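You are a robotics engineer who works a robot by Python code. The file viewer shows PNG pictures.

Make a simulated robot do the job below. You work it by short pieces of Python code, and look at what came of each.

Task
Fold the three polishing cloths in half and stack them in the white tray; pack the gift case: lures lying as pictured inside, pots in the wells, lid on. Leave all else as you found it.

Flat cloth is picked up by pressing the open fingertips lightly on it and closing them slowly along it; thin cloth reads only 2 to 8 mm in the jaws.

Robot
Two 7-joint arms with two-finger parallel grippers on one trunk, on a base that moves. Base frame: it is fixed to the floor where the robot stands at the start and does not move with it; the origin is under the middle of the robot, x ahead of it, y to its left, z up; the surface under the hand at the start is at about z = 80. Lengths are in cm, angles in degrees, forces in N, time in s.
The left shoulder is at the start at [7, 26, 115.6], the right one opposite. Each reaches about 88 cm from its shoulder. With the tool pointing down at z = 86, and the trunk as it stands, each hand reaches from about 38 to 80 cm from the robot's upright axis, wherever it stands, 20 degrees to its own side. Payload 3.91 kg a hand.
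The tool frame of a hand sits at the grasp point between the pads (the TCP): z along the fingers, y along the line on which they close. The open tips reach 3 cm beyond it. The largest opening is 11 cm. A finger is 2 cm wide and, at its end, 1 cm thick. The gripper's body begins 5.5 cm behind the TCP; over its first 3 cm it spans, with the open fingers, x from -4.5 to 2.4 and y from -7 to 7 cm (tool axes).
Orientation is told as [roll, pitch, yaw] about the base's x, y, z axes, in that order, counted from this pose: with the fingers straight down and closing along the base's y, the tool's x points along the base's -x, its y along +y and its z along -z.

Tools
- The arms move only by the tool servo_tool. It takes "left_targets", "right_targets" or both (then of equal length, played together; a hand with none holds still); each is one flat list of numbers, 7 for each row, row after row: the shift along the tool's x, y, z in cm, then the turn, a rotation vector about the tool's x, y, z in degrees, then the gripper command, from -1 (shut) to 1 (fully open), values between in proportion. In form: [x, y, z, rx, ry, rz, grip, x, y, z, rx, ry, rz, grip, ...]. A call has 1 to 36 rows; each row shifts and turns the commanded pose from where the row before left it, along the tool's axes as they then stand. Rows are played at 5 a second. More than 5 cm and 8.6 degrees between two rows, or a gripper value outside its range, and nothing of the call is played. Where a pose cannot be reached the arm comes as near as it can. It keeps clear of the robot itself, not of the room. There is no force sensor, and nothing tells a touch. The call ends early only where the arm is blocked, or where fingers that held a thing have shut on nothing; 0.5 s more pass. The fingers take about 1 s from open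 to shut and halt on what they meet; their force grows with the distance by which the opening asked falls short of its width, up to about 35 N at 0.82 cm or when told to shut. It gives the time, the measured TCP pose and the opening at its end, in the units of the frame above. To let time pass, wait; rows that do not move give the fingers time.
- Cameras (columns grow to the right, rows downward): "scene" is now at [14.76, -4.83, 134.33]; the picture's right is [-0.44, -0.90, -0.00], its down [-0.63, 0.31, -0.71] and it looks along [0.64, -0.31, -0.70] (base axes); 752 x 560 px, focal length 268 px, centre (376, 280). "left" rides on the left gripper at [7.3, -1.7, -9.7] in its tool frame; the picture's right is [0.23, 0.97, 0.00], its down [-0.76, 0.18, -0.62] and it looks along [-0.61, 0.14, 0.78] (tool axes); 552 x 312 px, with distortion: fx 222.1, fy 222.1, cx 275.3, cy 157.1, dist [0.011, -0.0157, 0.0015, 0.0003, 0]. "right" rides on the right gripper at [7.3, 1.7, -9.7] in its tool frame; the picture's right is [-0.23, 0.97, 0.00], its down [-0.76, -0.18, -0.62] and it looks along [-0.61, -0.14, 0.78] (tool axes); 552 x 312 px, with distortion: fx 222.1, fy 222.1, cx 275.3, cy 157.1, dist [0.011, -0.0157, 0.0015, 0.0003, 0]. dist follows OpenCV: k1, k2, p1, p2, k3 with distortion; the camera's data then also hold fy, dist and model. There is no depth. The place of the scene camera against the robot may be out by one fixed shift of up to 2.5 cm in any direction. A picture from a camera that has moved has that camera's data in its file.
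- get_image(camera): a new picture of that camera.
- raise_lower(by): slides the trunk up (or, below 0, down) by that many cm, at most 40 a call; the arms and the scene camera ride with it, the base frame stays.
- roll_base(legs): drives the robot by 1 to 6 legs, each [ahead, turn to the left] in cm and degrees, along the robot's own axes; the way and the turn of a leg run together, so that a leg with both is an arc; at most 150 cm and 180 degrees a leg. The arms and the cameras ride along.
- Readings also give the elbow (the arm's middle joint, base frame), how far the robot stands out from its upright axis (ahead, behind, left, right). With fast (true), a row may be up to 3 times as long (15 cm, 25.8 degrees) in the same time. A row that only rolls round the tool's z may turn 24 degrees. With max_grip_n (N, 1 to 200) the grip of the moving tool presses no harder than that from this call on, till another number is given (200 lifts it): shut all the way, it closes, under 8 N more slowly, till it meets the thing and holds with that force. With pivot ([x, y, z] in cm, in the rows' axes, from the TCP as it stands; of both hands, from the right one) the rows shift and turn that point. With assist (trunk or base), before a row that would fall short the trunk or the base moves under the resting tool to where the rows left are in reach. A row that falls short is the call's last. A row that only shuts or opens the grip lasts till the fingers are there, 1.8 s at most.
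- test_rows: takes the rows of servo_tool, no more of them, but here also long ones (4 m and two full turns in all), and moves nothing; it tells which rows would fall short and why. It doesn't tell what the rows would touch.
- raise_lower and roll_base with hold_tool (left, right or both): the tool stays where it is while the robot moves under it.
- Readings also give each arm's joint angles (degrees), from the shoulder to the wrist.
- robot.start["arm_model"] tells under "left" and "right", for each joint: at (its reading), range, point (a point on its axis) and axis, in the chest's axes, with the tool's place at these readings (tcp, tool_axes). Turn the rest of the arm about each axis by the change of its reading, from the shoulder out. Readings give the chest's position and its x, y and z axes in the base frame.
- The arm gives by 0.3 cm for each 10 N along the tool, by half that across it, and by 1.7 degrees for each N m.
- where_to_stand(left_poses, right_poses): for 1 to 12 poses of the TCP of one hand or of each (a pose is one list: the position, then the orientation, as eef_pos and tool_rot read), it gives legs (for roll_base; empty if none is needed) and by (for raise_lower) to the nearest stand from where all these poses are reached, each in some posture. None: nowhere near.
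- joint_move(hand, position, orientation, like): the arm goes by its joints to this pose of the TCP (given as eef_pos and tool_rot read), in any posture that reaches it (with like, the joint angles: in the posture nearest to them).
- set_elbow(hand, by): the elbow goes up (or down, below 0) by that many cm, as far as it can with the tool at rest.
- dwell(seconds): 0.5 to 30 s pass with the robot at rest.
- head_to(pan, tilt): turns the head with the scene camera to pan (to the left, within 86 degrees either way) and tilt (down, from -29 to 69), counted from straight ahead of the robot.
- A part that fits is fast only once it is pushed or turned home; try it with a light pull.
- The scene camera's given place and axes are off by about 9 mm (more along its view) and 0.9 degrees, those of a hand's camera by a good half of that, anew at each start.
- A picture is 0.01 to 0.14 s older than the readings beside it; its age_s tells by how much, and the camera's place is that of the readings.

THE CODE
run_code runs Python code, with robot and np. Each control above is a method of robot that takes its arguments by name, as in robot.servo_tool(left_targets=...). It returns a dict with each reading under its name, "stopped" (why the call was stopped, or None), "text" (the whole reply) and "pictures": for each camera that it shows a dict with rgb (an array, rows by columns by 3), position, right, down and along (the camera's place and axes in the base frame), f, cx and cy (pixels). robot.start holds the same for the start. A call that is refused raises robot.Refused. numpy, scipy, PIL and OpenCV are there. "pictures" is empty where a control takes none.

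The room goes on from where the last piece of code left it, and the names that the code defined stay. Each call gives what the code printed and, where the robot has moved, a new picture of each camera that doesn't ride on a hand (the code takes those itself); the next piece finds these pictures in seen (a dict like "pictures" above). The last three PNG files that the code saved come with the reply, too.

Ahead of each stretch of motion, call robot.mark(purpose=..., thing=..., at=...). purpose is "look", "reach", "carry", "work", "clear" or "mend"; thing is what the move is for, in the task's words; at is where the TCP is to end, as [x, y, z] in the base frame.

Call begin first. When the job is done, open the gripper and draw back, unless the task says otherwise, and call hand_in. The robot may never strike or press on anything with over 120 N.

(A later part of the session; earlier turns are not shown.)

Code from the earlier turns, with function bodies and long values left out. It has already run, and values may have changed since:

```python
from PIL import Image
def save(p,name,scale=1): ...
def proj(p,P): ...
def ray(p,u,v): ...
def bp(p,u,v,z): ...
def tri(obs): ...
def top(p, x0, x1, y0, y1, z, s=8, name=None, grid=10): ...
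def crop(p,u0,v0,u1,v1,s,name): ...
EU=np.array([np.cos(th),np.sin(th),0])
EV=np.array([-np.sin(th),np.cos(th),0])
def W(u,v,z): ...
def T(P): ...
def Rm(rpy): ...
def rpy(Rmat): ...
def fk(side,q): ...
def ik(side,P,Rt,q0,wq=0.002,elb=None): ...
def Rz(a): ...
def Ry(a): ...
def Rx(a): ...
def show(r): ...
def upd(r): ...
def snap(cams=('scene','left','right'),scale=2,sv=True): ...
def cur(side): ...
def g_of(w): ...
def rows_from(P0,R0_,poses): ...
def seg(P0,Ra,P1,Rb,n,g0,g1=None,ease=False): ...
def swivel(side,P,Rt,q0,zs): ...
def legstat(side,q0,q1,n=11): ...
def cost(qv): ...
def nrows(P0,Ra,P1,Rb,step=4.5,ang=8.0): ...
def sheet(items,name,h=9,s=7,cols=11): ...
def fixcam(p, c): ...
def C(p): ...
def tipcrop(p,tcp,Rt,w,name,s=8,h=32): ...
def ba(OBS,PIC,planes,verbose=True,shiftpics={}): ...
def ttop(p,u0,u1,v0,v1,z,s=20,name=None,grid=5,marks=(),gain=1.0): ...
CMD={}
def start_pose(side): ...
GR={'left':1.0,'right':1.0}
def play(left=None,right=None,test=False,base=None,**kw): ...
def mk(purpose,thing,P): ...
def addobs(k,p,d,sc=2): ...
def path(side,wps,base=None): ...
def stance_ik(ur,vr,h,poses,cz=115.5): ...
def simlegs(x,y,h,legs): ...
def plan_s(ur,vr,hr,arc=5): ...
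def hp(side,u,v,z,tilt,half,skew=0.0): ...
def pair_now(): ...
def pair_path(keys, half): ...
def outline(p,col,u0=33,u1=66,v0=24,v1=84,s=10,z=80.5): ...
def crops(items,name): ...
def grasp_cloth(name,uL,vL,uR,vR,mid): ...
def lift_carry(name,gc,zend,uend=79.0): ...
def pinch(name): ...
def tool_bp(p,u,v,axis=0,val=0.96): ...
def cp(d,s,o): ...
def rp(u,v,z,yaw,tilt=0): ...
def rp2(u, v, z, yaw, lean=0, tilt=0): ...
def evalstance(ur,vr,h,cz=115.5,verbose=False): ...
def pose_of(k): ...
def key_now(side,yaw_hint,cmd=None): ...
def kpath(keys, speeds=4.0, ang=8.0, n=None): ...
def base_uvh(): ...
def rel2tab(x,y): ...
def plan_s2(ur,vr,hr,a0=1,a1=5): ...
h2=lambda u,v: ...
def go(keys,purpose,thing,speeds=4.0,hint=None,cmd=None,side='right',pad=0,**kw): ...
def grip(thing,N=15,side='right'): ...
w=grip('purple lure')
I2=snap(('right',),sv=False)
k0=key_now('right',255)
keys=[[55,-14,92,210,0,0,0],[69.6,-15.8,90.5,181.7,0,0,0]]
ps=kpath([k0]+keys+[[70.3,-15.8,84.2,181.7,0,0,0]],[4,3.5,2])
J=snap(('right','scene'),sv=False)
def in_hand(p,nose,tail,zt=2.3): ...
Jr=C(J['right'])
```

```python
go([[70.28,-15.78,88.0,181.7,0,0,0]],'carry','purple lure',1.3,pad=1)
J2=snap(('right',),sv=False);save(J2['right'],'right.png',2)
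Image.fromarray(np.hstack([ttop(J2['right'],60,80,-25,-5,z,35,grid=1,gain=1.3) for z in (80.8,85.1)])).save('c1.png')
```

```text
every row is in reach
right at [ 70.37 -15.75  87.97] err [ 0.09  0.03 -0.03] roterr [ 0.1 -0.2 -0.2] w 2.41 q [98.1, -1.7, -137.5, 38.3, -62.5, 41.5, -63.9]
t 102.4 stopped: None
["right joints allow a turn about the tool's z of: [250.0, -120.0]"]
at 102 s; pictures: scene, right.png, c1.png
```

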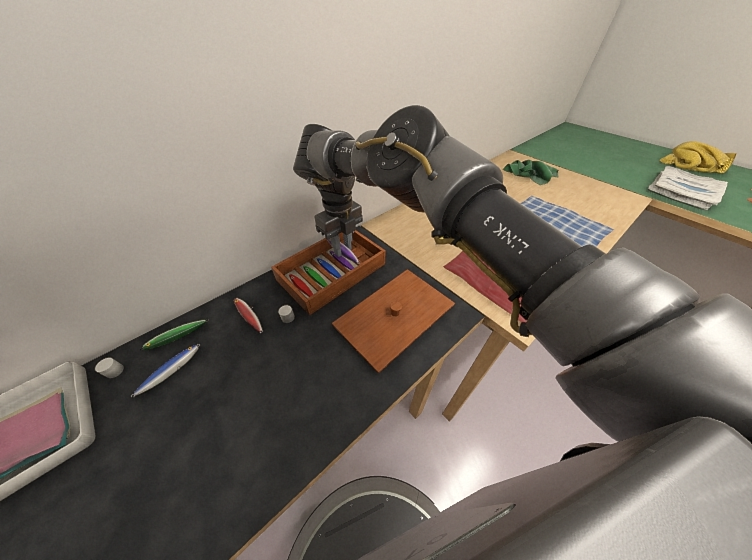

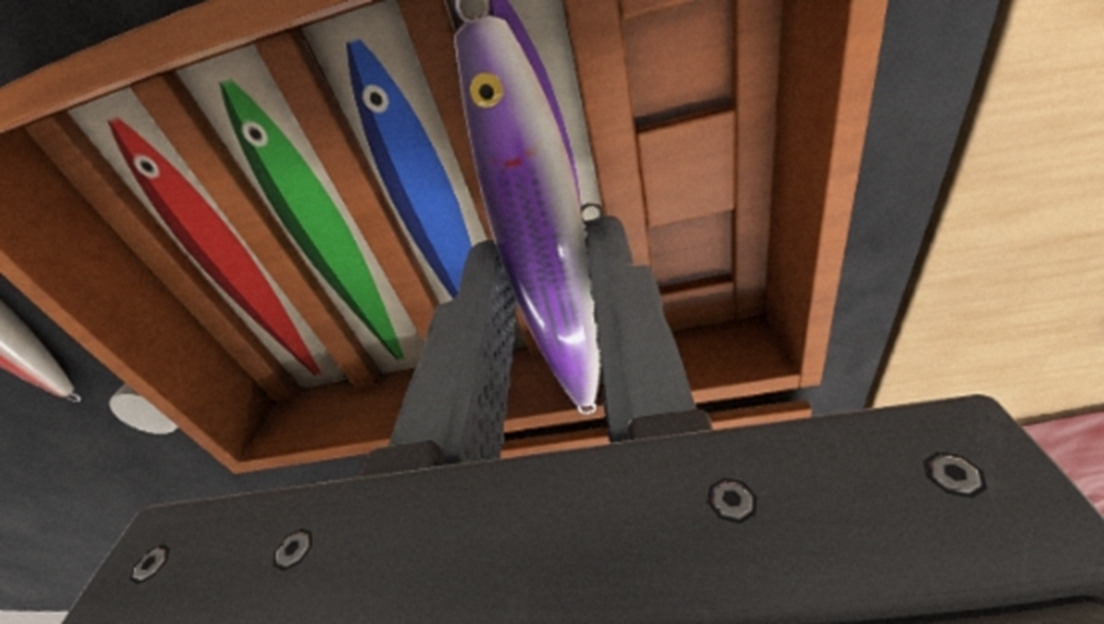

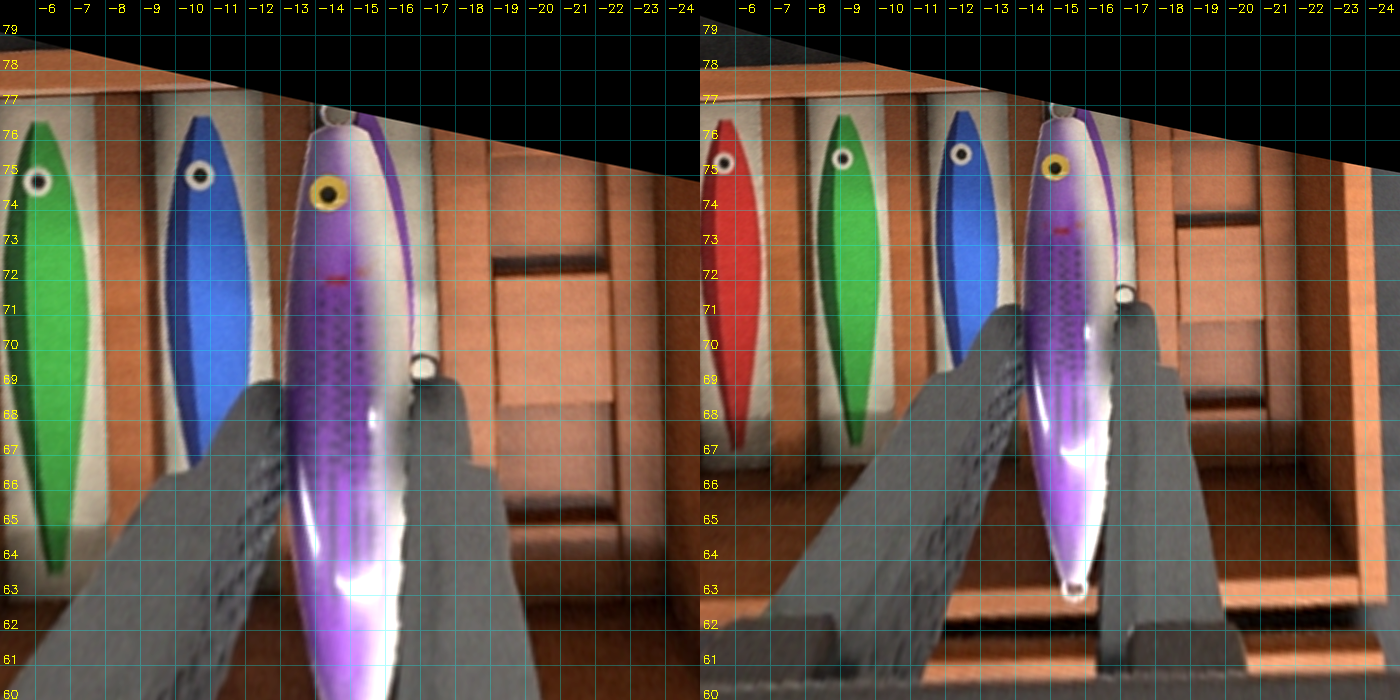

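```python
go([[70.38,-15.76,84.25,181.7,0,0,0]],'carry','purple lure',0.9,pad=1)
J3=snap(('right',),sv=False);save(J3['right'],'right.png',2)
```

```text
every row is in reach
right at [ 70.31 -15.71  84.67] err [-0.07  0.05  0.42] roterr [-0.2  0.   0.4] w 2.41 q [94.2, -3.0, -139.7, 35.0, -59.7, 41.8, -63.7]
t 103.8 stopped: None
["right joints allow a turn about the tool's z of: [250.0, -120.0]"]
at 104 s; pictures: scene, right.png
```

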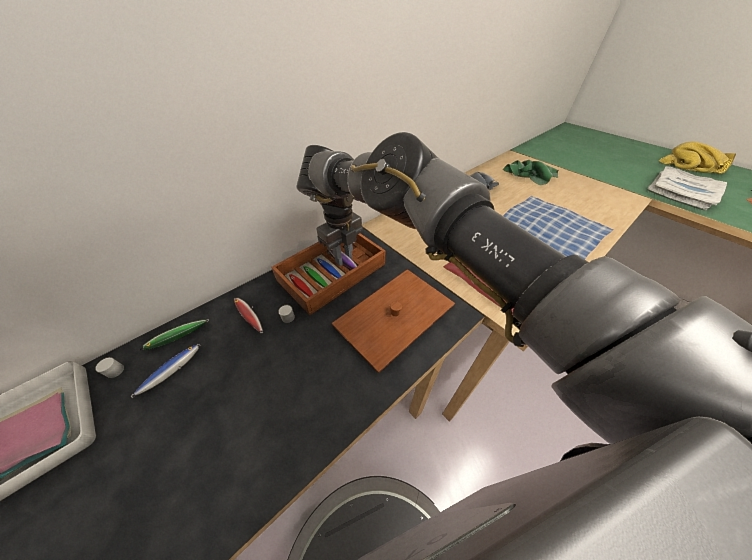

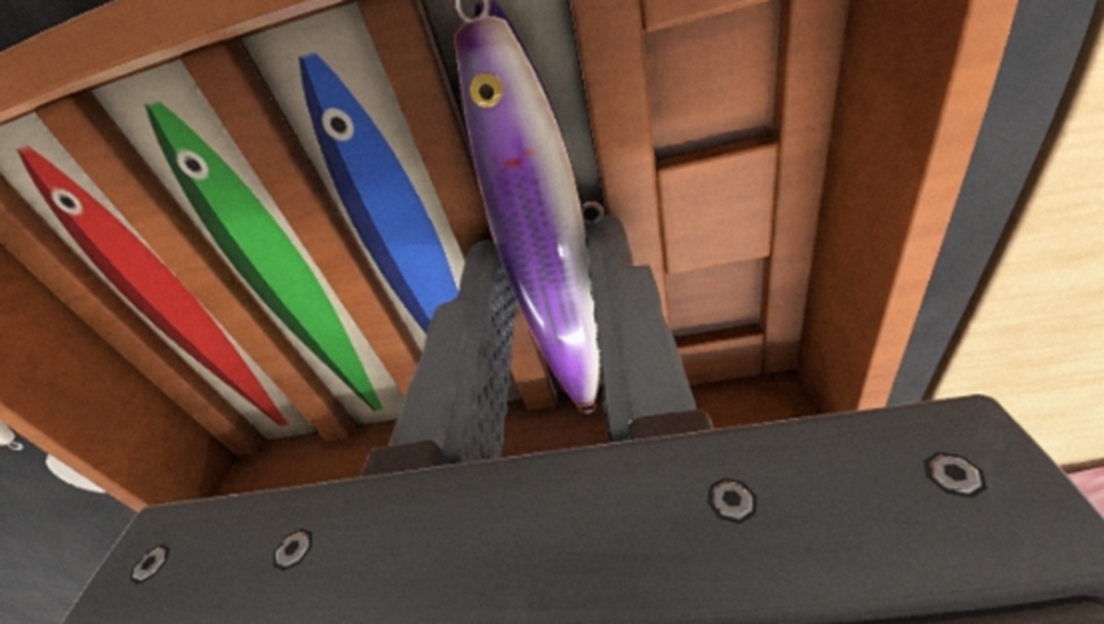

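```python
J2r,J3r=C(J2['right']),C(J3['right'])
for n,a,b,c in [('w1NL',(620,92),(638,133),(657,169)),('w1NR',(708,68),(734,110),(778,141)),('w2FL',(633,181),(647,228),(668,274)),('w2FR',(710,165),(733,208),(770,254)),('ge',(273,92),(255,133),(192,164)),('re',(173,123),(146,166),(67,201)),('be',(385,58),(375,98),(337,123)),('gt',(404,314),(399,359),(379,409))]:
    x,e=tri([(Jr,*h2(*a)),(J2r,*h2(*b)),(J3r,*h2(*c))]);print(n,np.round(T(x),2),np.abs(e).max())
crops([(J3['right'],(200,0,420,210),6,1.4)],'c1.png')
```

```text
w1NL [ 72.1  -19.15  80.99] 0.9
w1NR [ 72.29 -22.32  81.2 ] 1.0
w2FL [ 68.66 -19.22  81.38] 1.2
w2FR [ 68.66 -22.46  81.17] 1.2
ge [74.81 -6.18 80.93] 0.5
re [74.63 -1.53 80.88] 0.3
be [ 75.01 -10.88  81.11] 1.1
gt [63.43 -6.5  80.64] 0.8
at 104 s; pictures: c1.png
```

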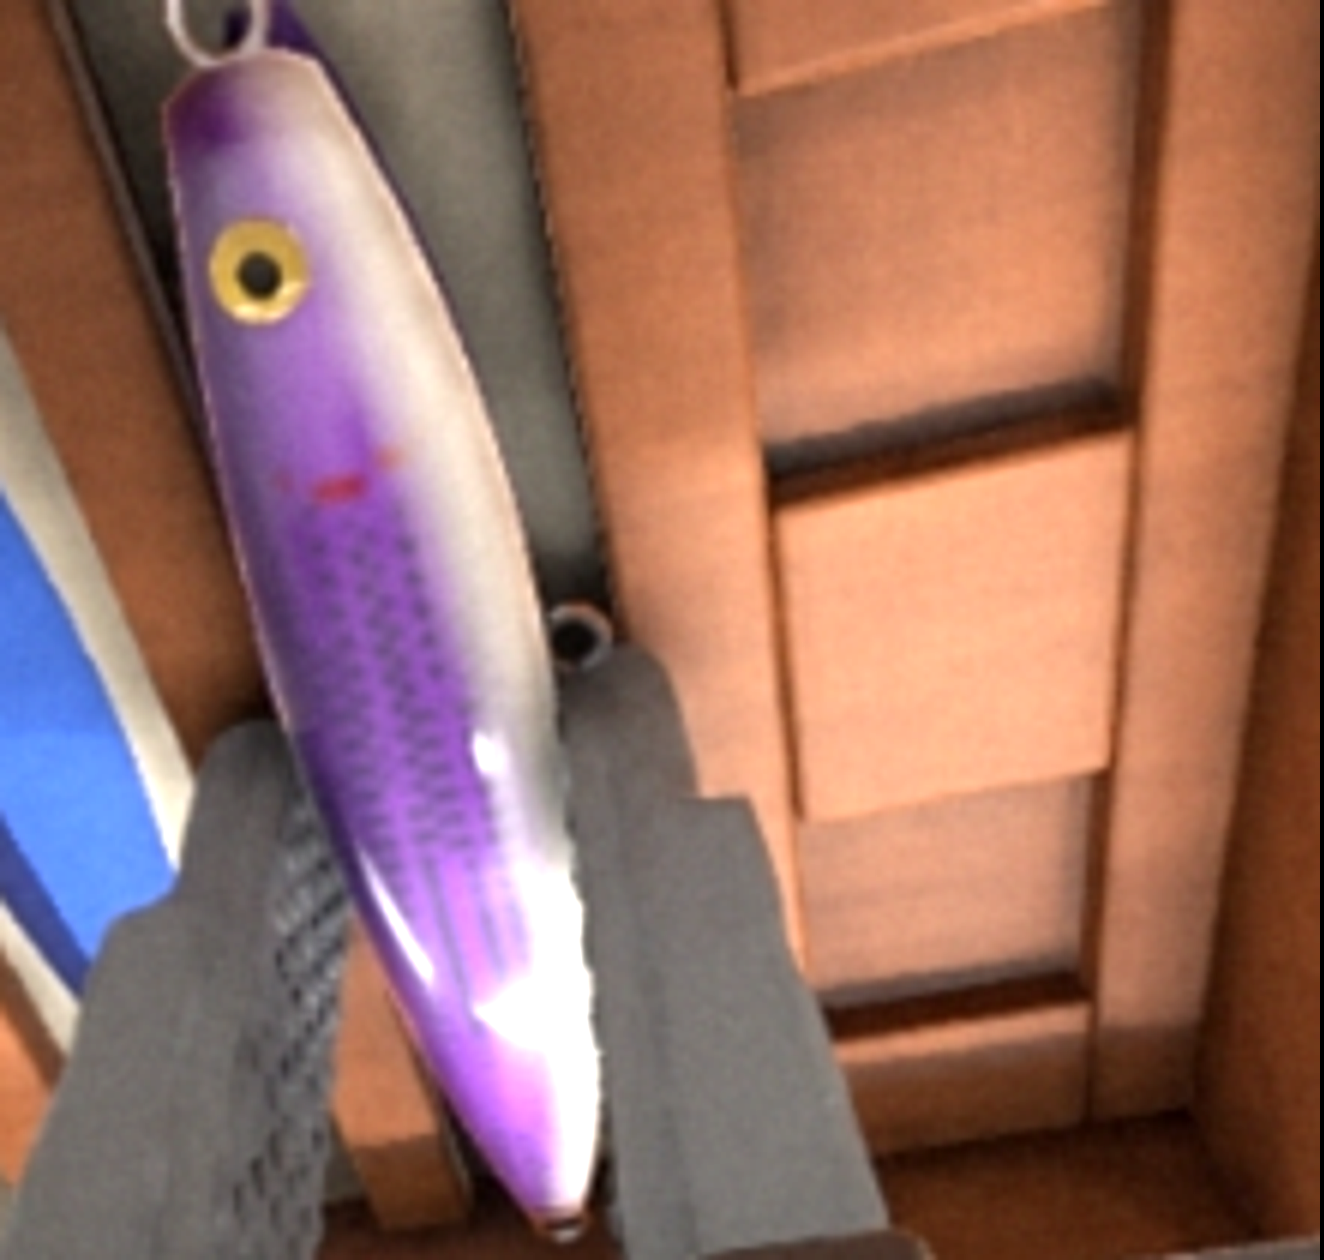

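```python
def release(thing,kz,w=3.2,up=None,cmd=None,shift=(0,0)):
    # kz: key where the hand lets go
    k=list(kz)
    P,Rr=pose_of(k);P2=P+EU*shift[0]+EV*shift[1]
    ps=[(P,Rr,-1),((P+P2)/2,Rr,g_of(w)),(P2,Rr,g_of(w)),(P2,Rr,g_of(w))]
    GR['right']=g_of(w);k[0]+=shift[0];k[1]+=shift[1];k[6]=w
    ps+=kpath([k]+up,[1.5]+[3.5]*(len(up)-1))
    b={'right':cmd} if cmd else None
    if play(right=ps,test=True,base=b):
        mk('clear',thing,ps[-1][0]);play(right=ps,base=b)
release('purple lure',[70.38,-15.76,84.7,181.7,0,0,0],up=[[70.2,-15.76,88,181.7,0,0,3.2],[67,-14,91.5,175,0,0,3.8]],cmd=CMD['right'])
K=snap(('right','scene'),sv=False);save(K['right'],'right.png',2);crop(K['scene'],260,200,410,330,7,'c1.png')
```

```text
every row is in reach
right at [ 67.03 -13.93  91.46] err [ 0.03  0.07 -0.04] roterr [-0.2  0.2  0.4] w 3.81 q [104.0, 6.2, -124.6, 57.5, -69.0, 29.1, -52.4]
t 106.9 stopped: None
["right joints allow a turn about the tool's z of: [230.0, -130.0]"]
at 107 s; pictures: scene, right.png, c1.png
```

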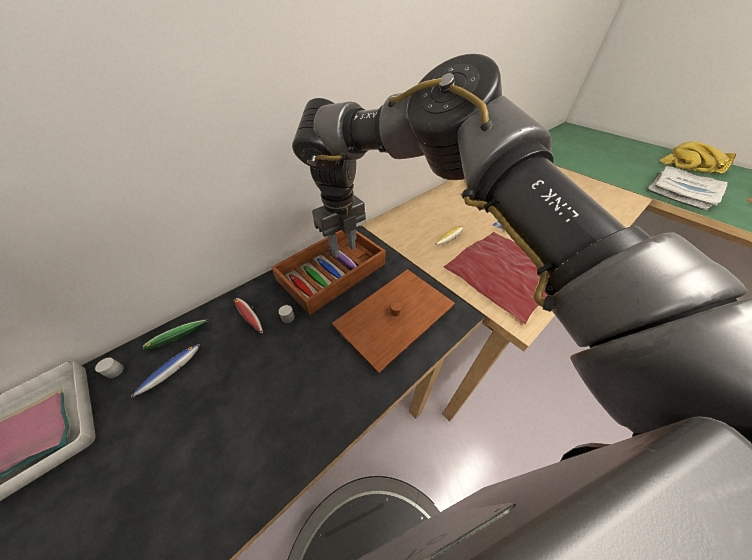

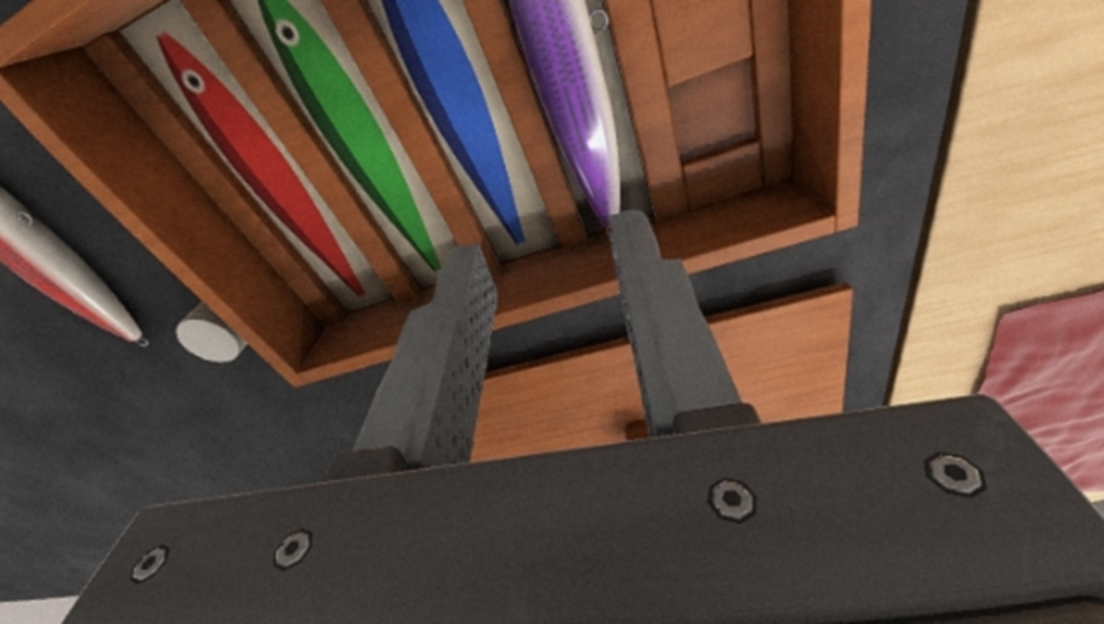

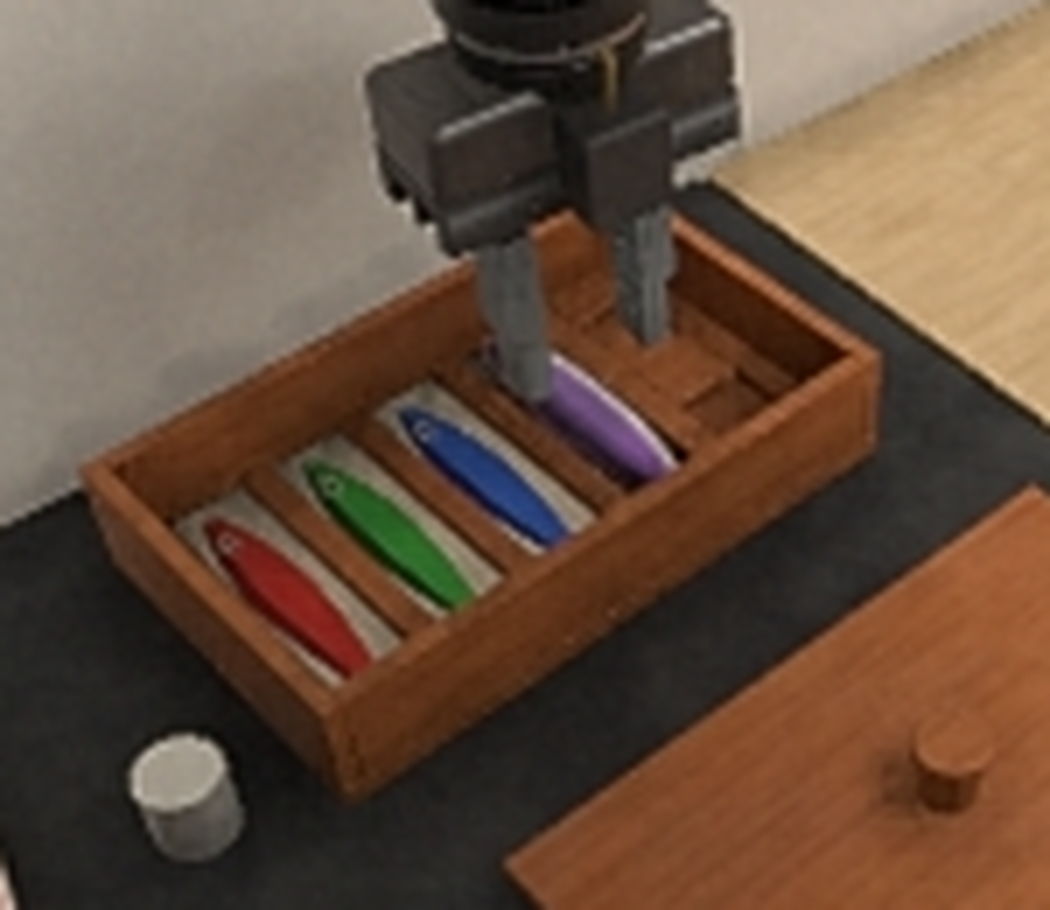

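```python
ub,vb,hb=base_uvh();turn=12.5-hb
d=Rz(-turn)@np.array([68.3-ub,30-vb,0])
go([[ub+d[0],vb+d[1],93,103-turn,0,0,4.2]],'reach','blue lure',4,hint=175)
mk('reach','blue lure',W(68.3,30,93))
r=upd(robot.roll_base(legs=[[0,float(turn)]]));print(r['stopped'],np.round(base_uvh(),1),np.round(key_now('right',103),1))
K=snap(('right','scene'),sv=False);save(K['right'],'right.png',2)
ttop(K['right'],63,82,18,42,81.05,45,'c1.png',grid=1,gain=1.3);
```

```text
every row is in reach
right at [62.8  -1.46 93.07] err [ 0.06 -0.01  0.07] roterr [-0.   0.1 -0.2] w 4.09 q [107.0, 3.3, -114.6, 78.3, -70.3, 21.3, 74.7]
t 110.8 stopped: None
["right joints allow a turn about the tool's z of: [100.0, -260.0]"]
None [11.1 23.8 12.7] [ 68.3  30.2  93.  103.1  -0.1  -0.1   4.2]
at 113 s; pictures: scene, right.png, c1.png
```

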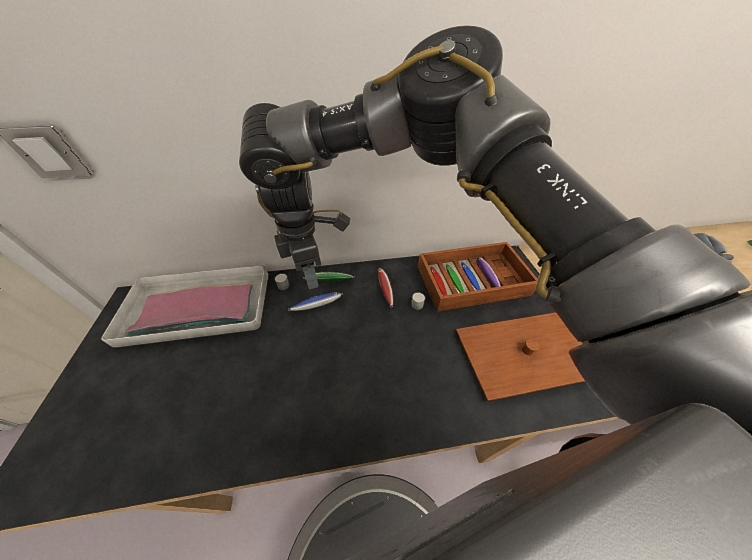

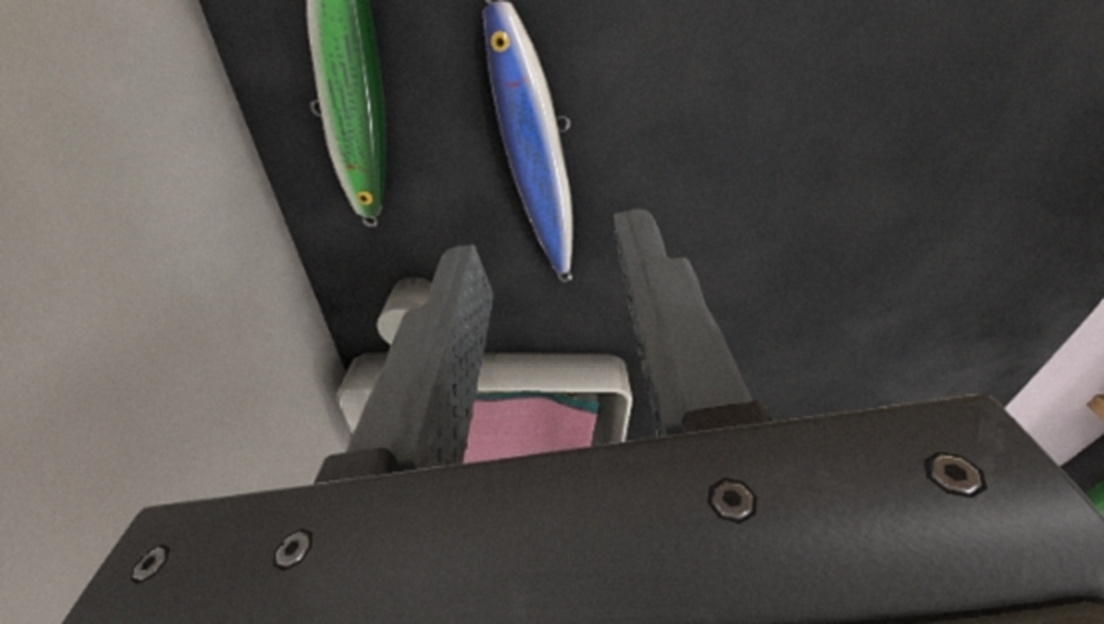

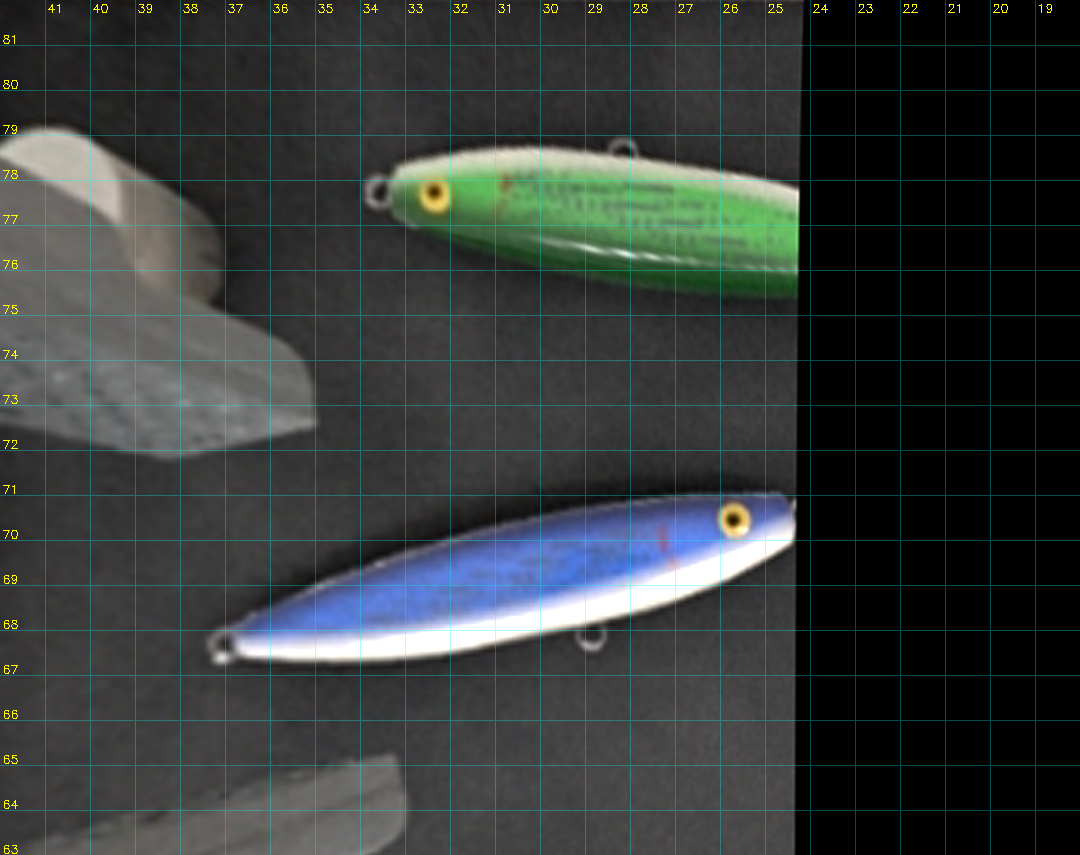

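```python
go([[69.08,30.58,86,102.6,0,0,4.2],[69.08,30.58,83.4,102.6,0,0,4.2]],'reach','blue lure',[3,1.1])
I=snap(('right',),sv=False);save(I['right'],'c1.png',2)
w=grip('blue lure')
if 2.0<w<3.0:
    go([[69.08,30.5,86.5,102.6,0,0,0],[68.5,22,91,120,0,0,0],[69.3,-3,91.5,172,0,0,0],[70.2,-11.1,88.8,181.7,0,0,0]],'carry','blue lure',[1.6,4,4.4,3],pad=1)
J=snap(('right','scene'),sv=False);save(J['right'],'right.png',2)
Image.fromarray(np.hstack([ttop(J['right'],60,80,-20,0,z,35,grid=1,gain=1.3) for z in (80.85,85.1)])).save('c2.png')
```

```text
every row is in reach
right at [69.03 30.64 83.41] err [-0.05  0.06  0.01] roterr [-0.1  0.  -0.1] w 4.09 q [96.5, 1.2, -118.0, 71.7, -65.4, 14.6, 72.3]
t 114.5 stopped: None
["right joints allow a turn about the tool's z of: [110.0, -260.0]"]
width 2.41 None [69.07 30.62 83.46]
every row is in reach
right at [ 70.17 -11.14  88.67] err [-0.03 -0.04 -0.13] roterr [ 0.1 -0.1 -0.2] w 2.41 q [112.9, 55.4, -129.3, 95.5, -68.7, 10.9, -41.1]
t 119.4 stopped: None
["right joints allow a turn about the tool's z of: [210.0, -130.0]"]
at 119 s; pictures: scene, c1.png, right.png, c2.png
```

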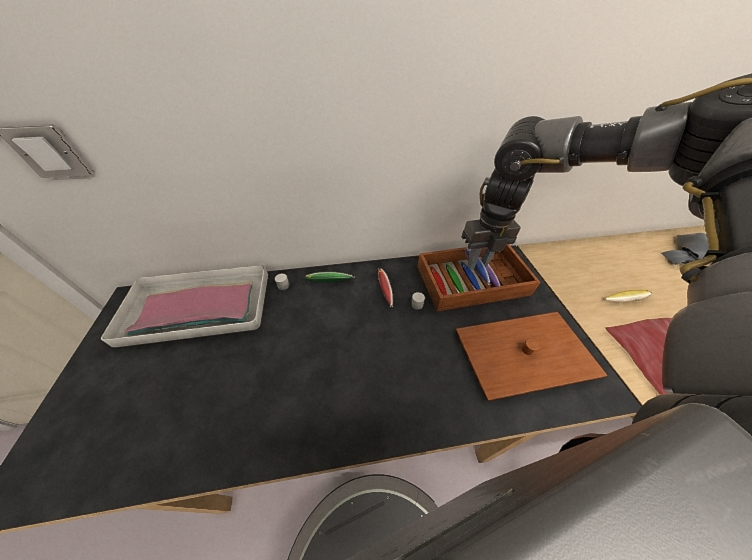

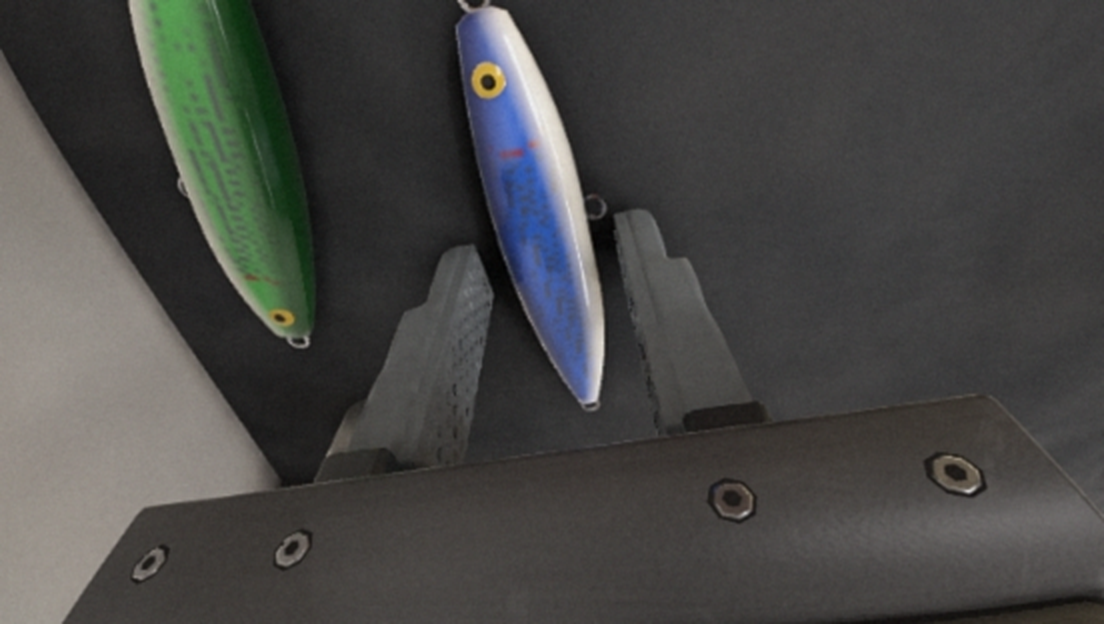

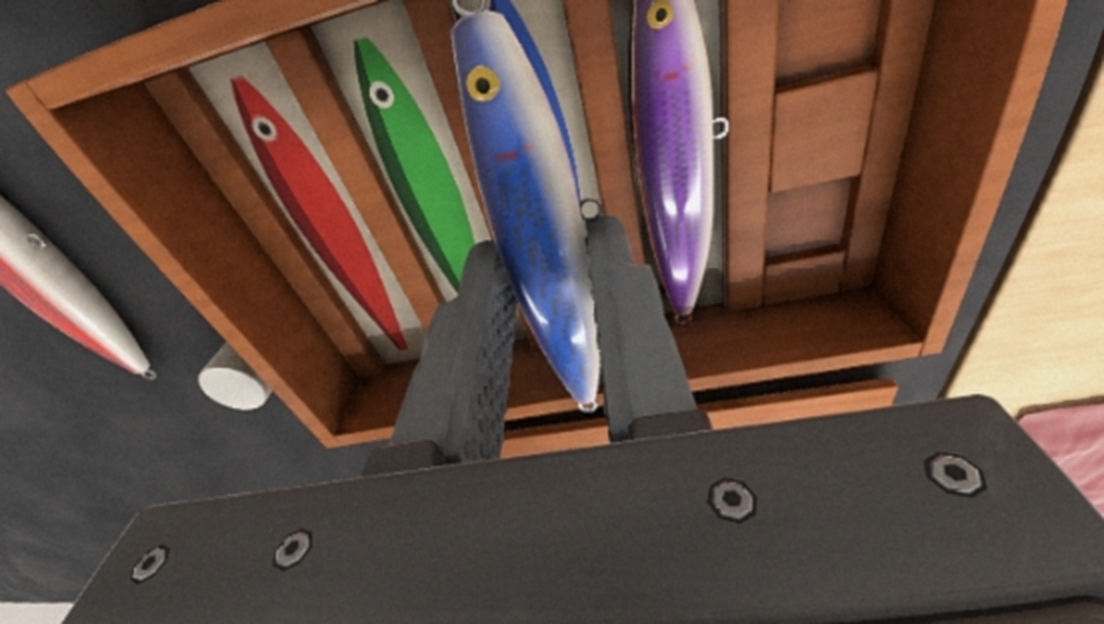

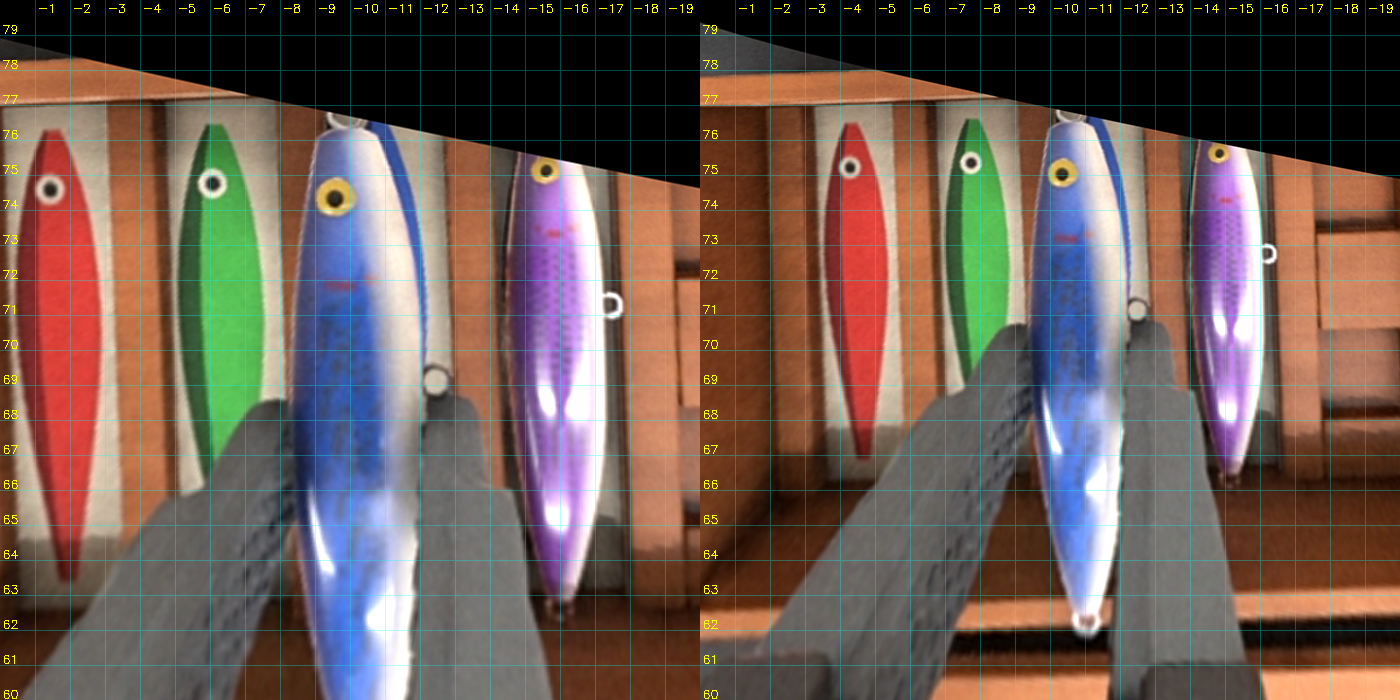

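```python
c,ang=in_hand(J['right'],(470,-1),(587,405))
go([[70.08,-11.07,84.65,181.7,0,0,0]],'carry','blue lure',0.9,pad=1)
J3=snap(('right',),sv=False);save(J3['right'],'right.png',2)
```

```text
nose [ 6.66 -0.15  2.3 ] tail [-6.4  -0.11  2.3 ] centre [ 0.13 -0.13  2.3 ] ang -0.2
every row is in reach
right at [ 70.12 -11.09  84.67] err [ 0.04 -0.02  0.02] roterr [0.  0.  0.3] w 2.41 q [105.5, 55.7, -125.8, 93.7, -66.6, 7.2, -42.5]
t 120.7 stopped: None
["right joints allow a turn about the tool's z of: [220.0, -130.0]"]
at 121 s; pictures: scene, right.png
```

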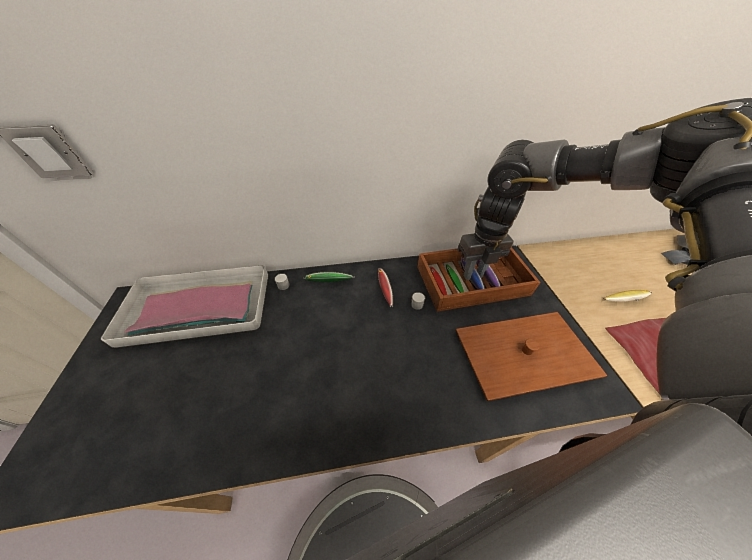

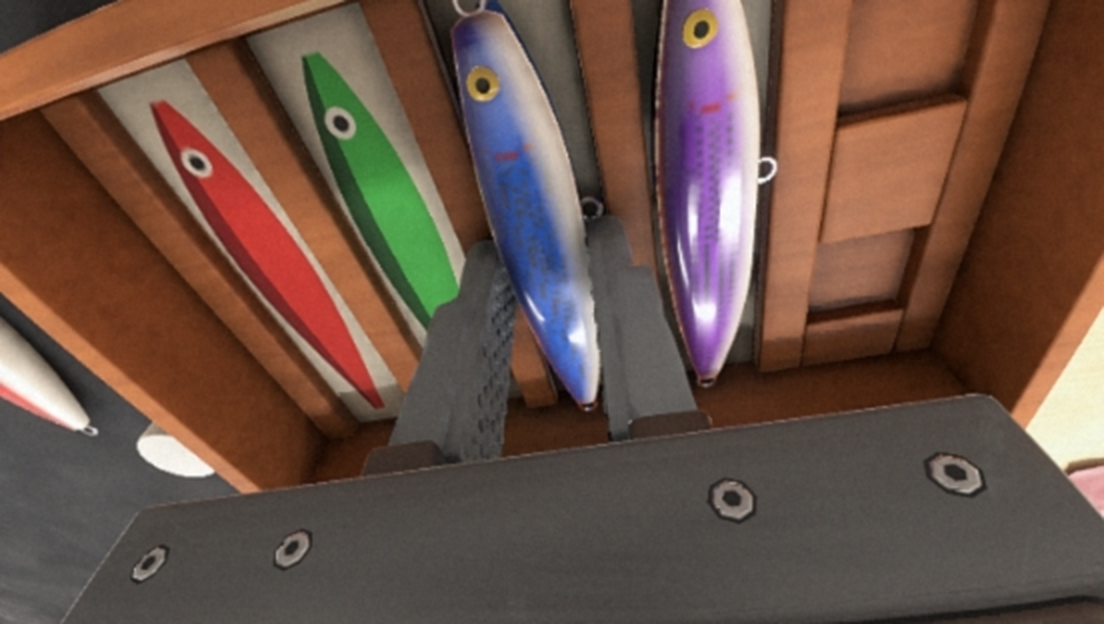

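```python
HB=np.array([[x,y,z] for x in(10.2,) for y in(-1.2,4.6) for z in(-13.5,-8.5)]+[[x,y,z] for x in(-4.5,2.4) for y in(-5.8,5.8) for z in(-5.5,-9)]+[[6.3*np.cos(a),6.3*np.sin(a),z] for a in np.arange(0,6.28,.4) for z in(-14,-19)])
def umax(ps): return round(max(((P+HB@Rr.T)@EU).max() for P,Rr,g in ps),1)
up=[[70.0,-11.07,88,181.7,0,0,3.2],[69.3,-4,91.5,196,1,0,3.6],[70.5,12,92,236,5,0,4],[75.0,26.6,91,262.4,8,0,4]]
print(umax(kpath([[70.08,-11.07,84.7,181.7,0,0,3.2]]+up)))
release('blue lure',[70.1,-11.08,84.7,181.7,0,0,0],up=up)
K=snap(('right','scene'),sv=False);save(K['right'],'right.png',2)
ttop(K['right'],68,84,18,42,81.05,45,'c1.png',grid=1,gain=1.3);crop(K['scene'],410,230,550,320,8,'c2.png')
```

```text
80.3
every row is in reach
right at [75.02 26.67 91.04] err [0.02 0.07 0.04] roterr [-0.1  0.3  0.2] w 4.0 q [106.4, 5.5, -122.5, 73.7, -63.3, 16.4, -90.5]
t 125.0 stopped: None
["right joints allow a turn about the tool's z of: [270.0, -90.0]"]
at 125 s; pictures: scene, right.png, c1.png, c2.png
```

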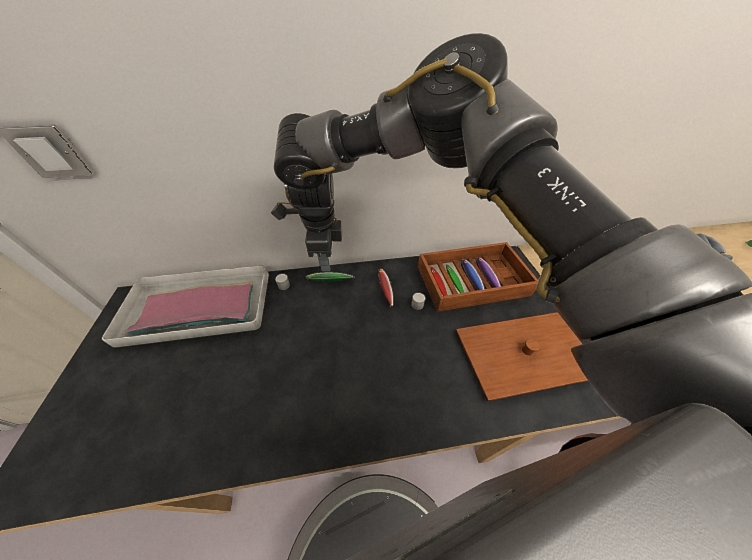

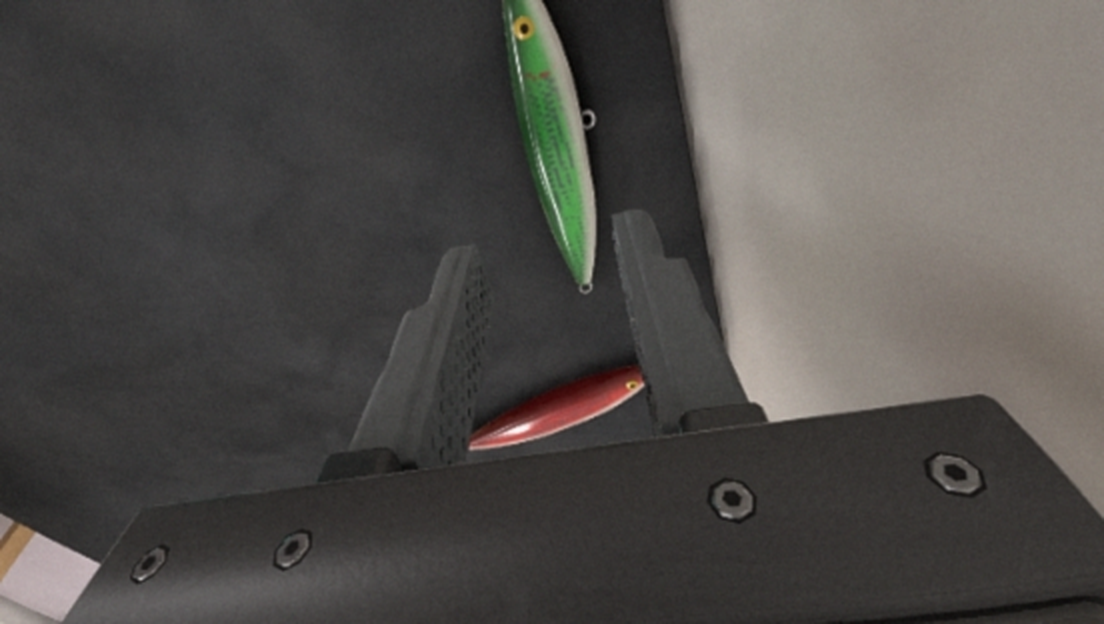

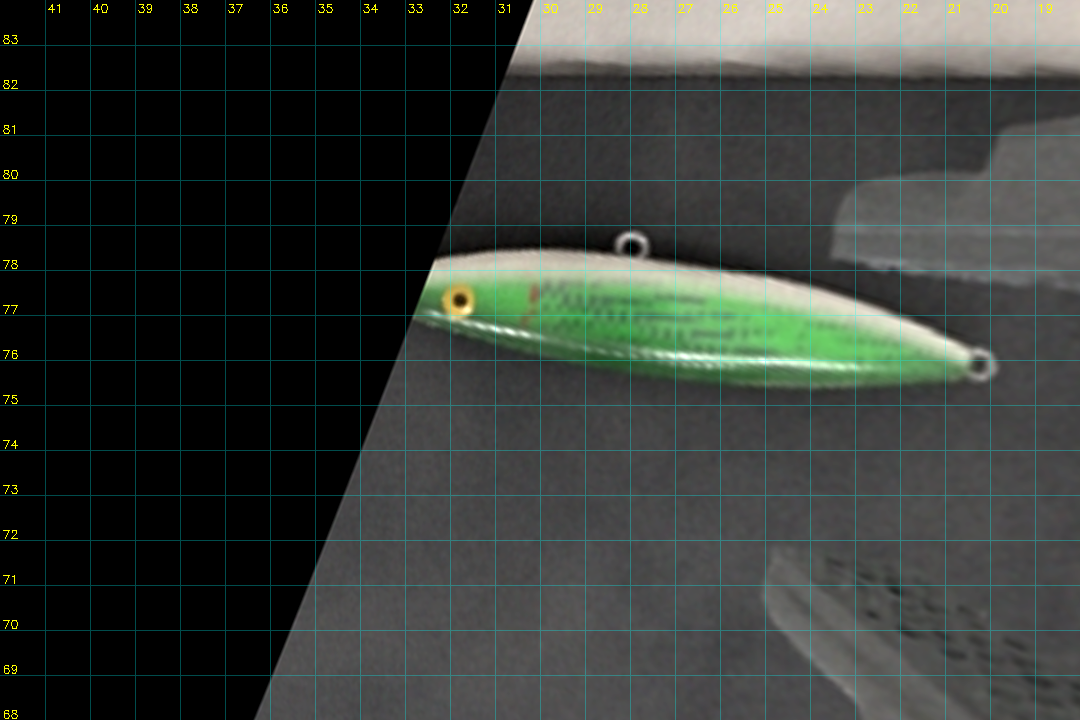

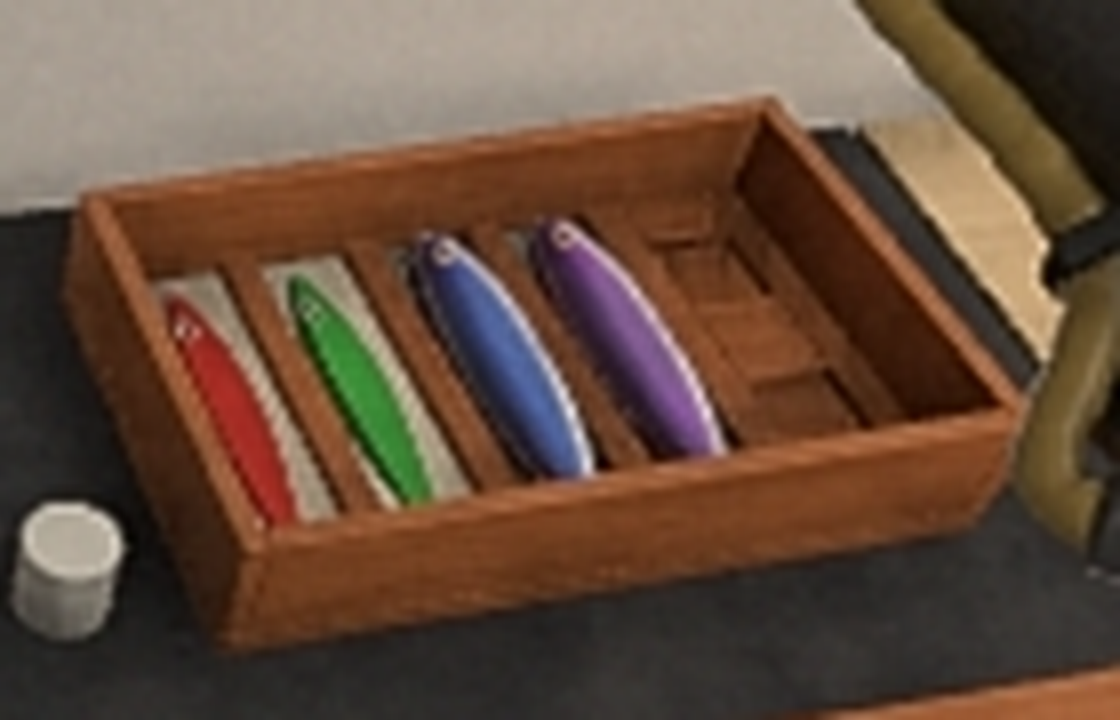

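```python
keys=[[76.15,26.88,86,262.3,8,0,4.0],[76.48,26.88,83.52,262.3,8,0,4.0]]
print(umax(kpath([key_now('right',262)]+keys)))
go(keys,'reach','green lure',[3,1.1])
I=snap(('right',),sv=False);save(I['right'],'c1.png',2)
w=grip('green lure')
keys=[[76.0,26.8,86.5,262.3,8,0,0],[72,19,91,246,6,0,0],[69.6,2,91.5,200,1,0,0],[69.95,-6.43,88.8,181.7,0,0,0]]
print(umax(kpath([key_now('right',262)]+keys)))
if 2.0<w<3.0:
    go(keys,'carry','green lure',[1.6,4,4.4,3],pad=1)
J=snap(('right','scene'),sv=False);save(J['right'],'right.png',2)
Image.fromarray(np.hstack([ttop(J['right'],60,80,-17,3,z,35,grid=1,gain=1.3) for z in (80.85,85.1)])).save('c2.png')
```

```text
81.7
every row is in reach
right at [76.55 26.86 83.44] err [ 0.07 -0.02 -0.08] roterr [ 0.3 -0.2 -0.3] w 4.0 q [97.9, 3.3, -125.6, 65.8, -58.2, 13.1, -93.1]
t 126.2 stopped: None
["right joints allow a turn about the tool's z of: [280.0, -90.0]"]
width 2.44 None [76.51 26.89 83.49]
81.1
every row is in reach
right at [69.96 -6.46 88.8 ] err [ 0.01 -0.03  0.  ] roterr [-0.  -0.   0.1] w 2.44 q [108.0, 52.4, -120.7, 98.0, -72.4, 8.6, -35.1]
t 131.1 stopped: None
["right joints allow a turn about the tool's z of: [210.0, -140.0]"]
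at 131 s; pictures: scene, c1.png, right.png, c2.png
```

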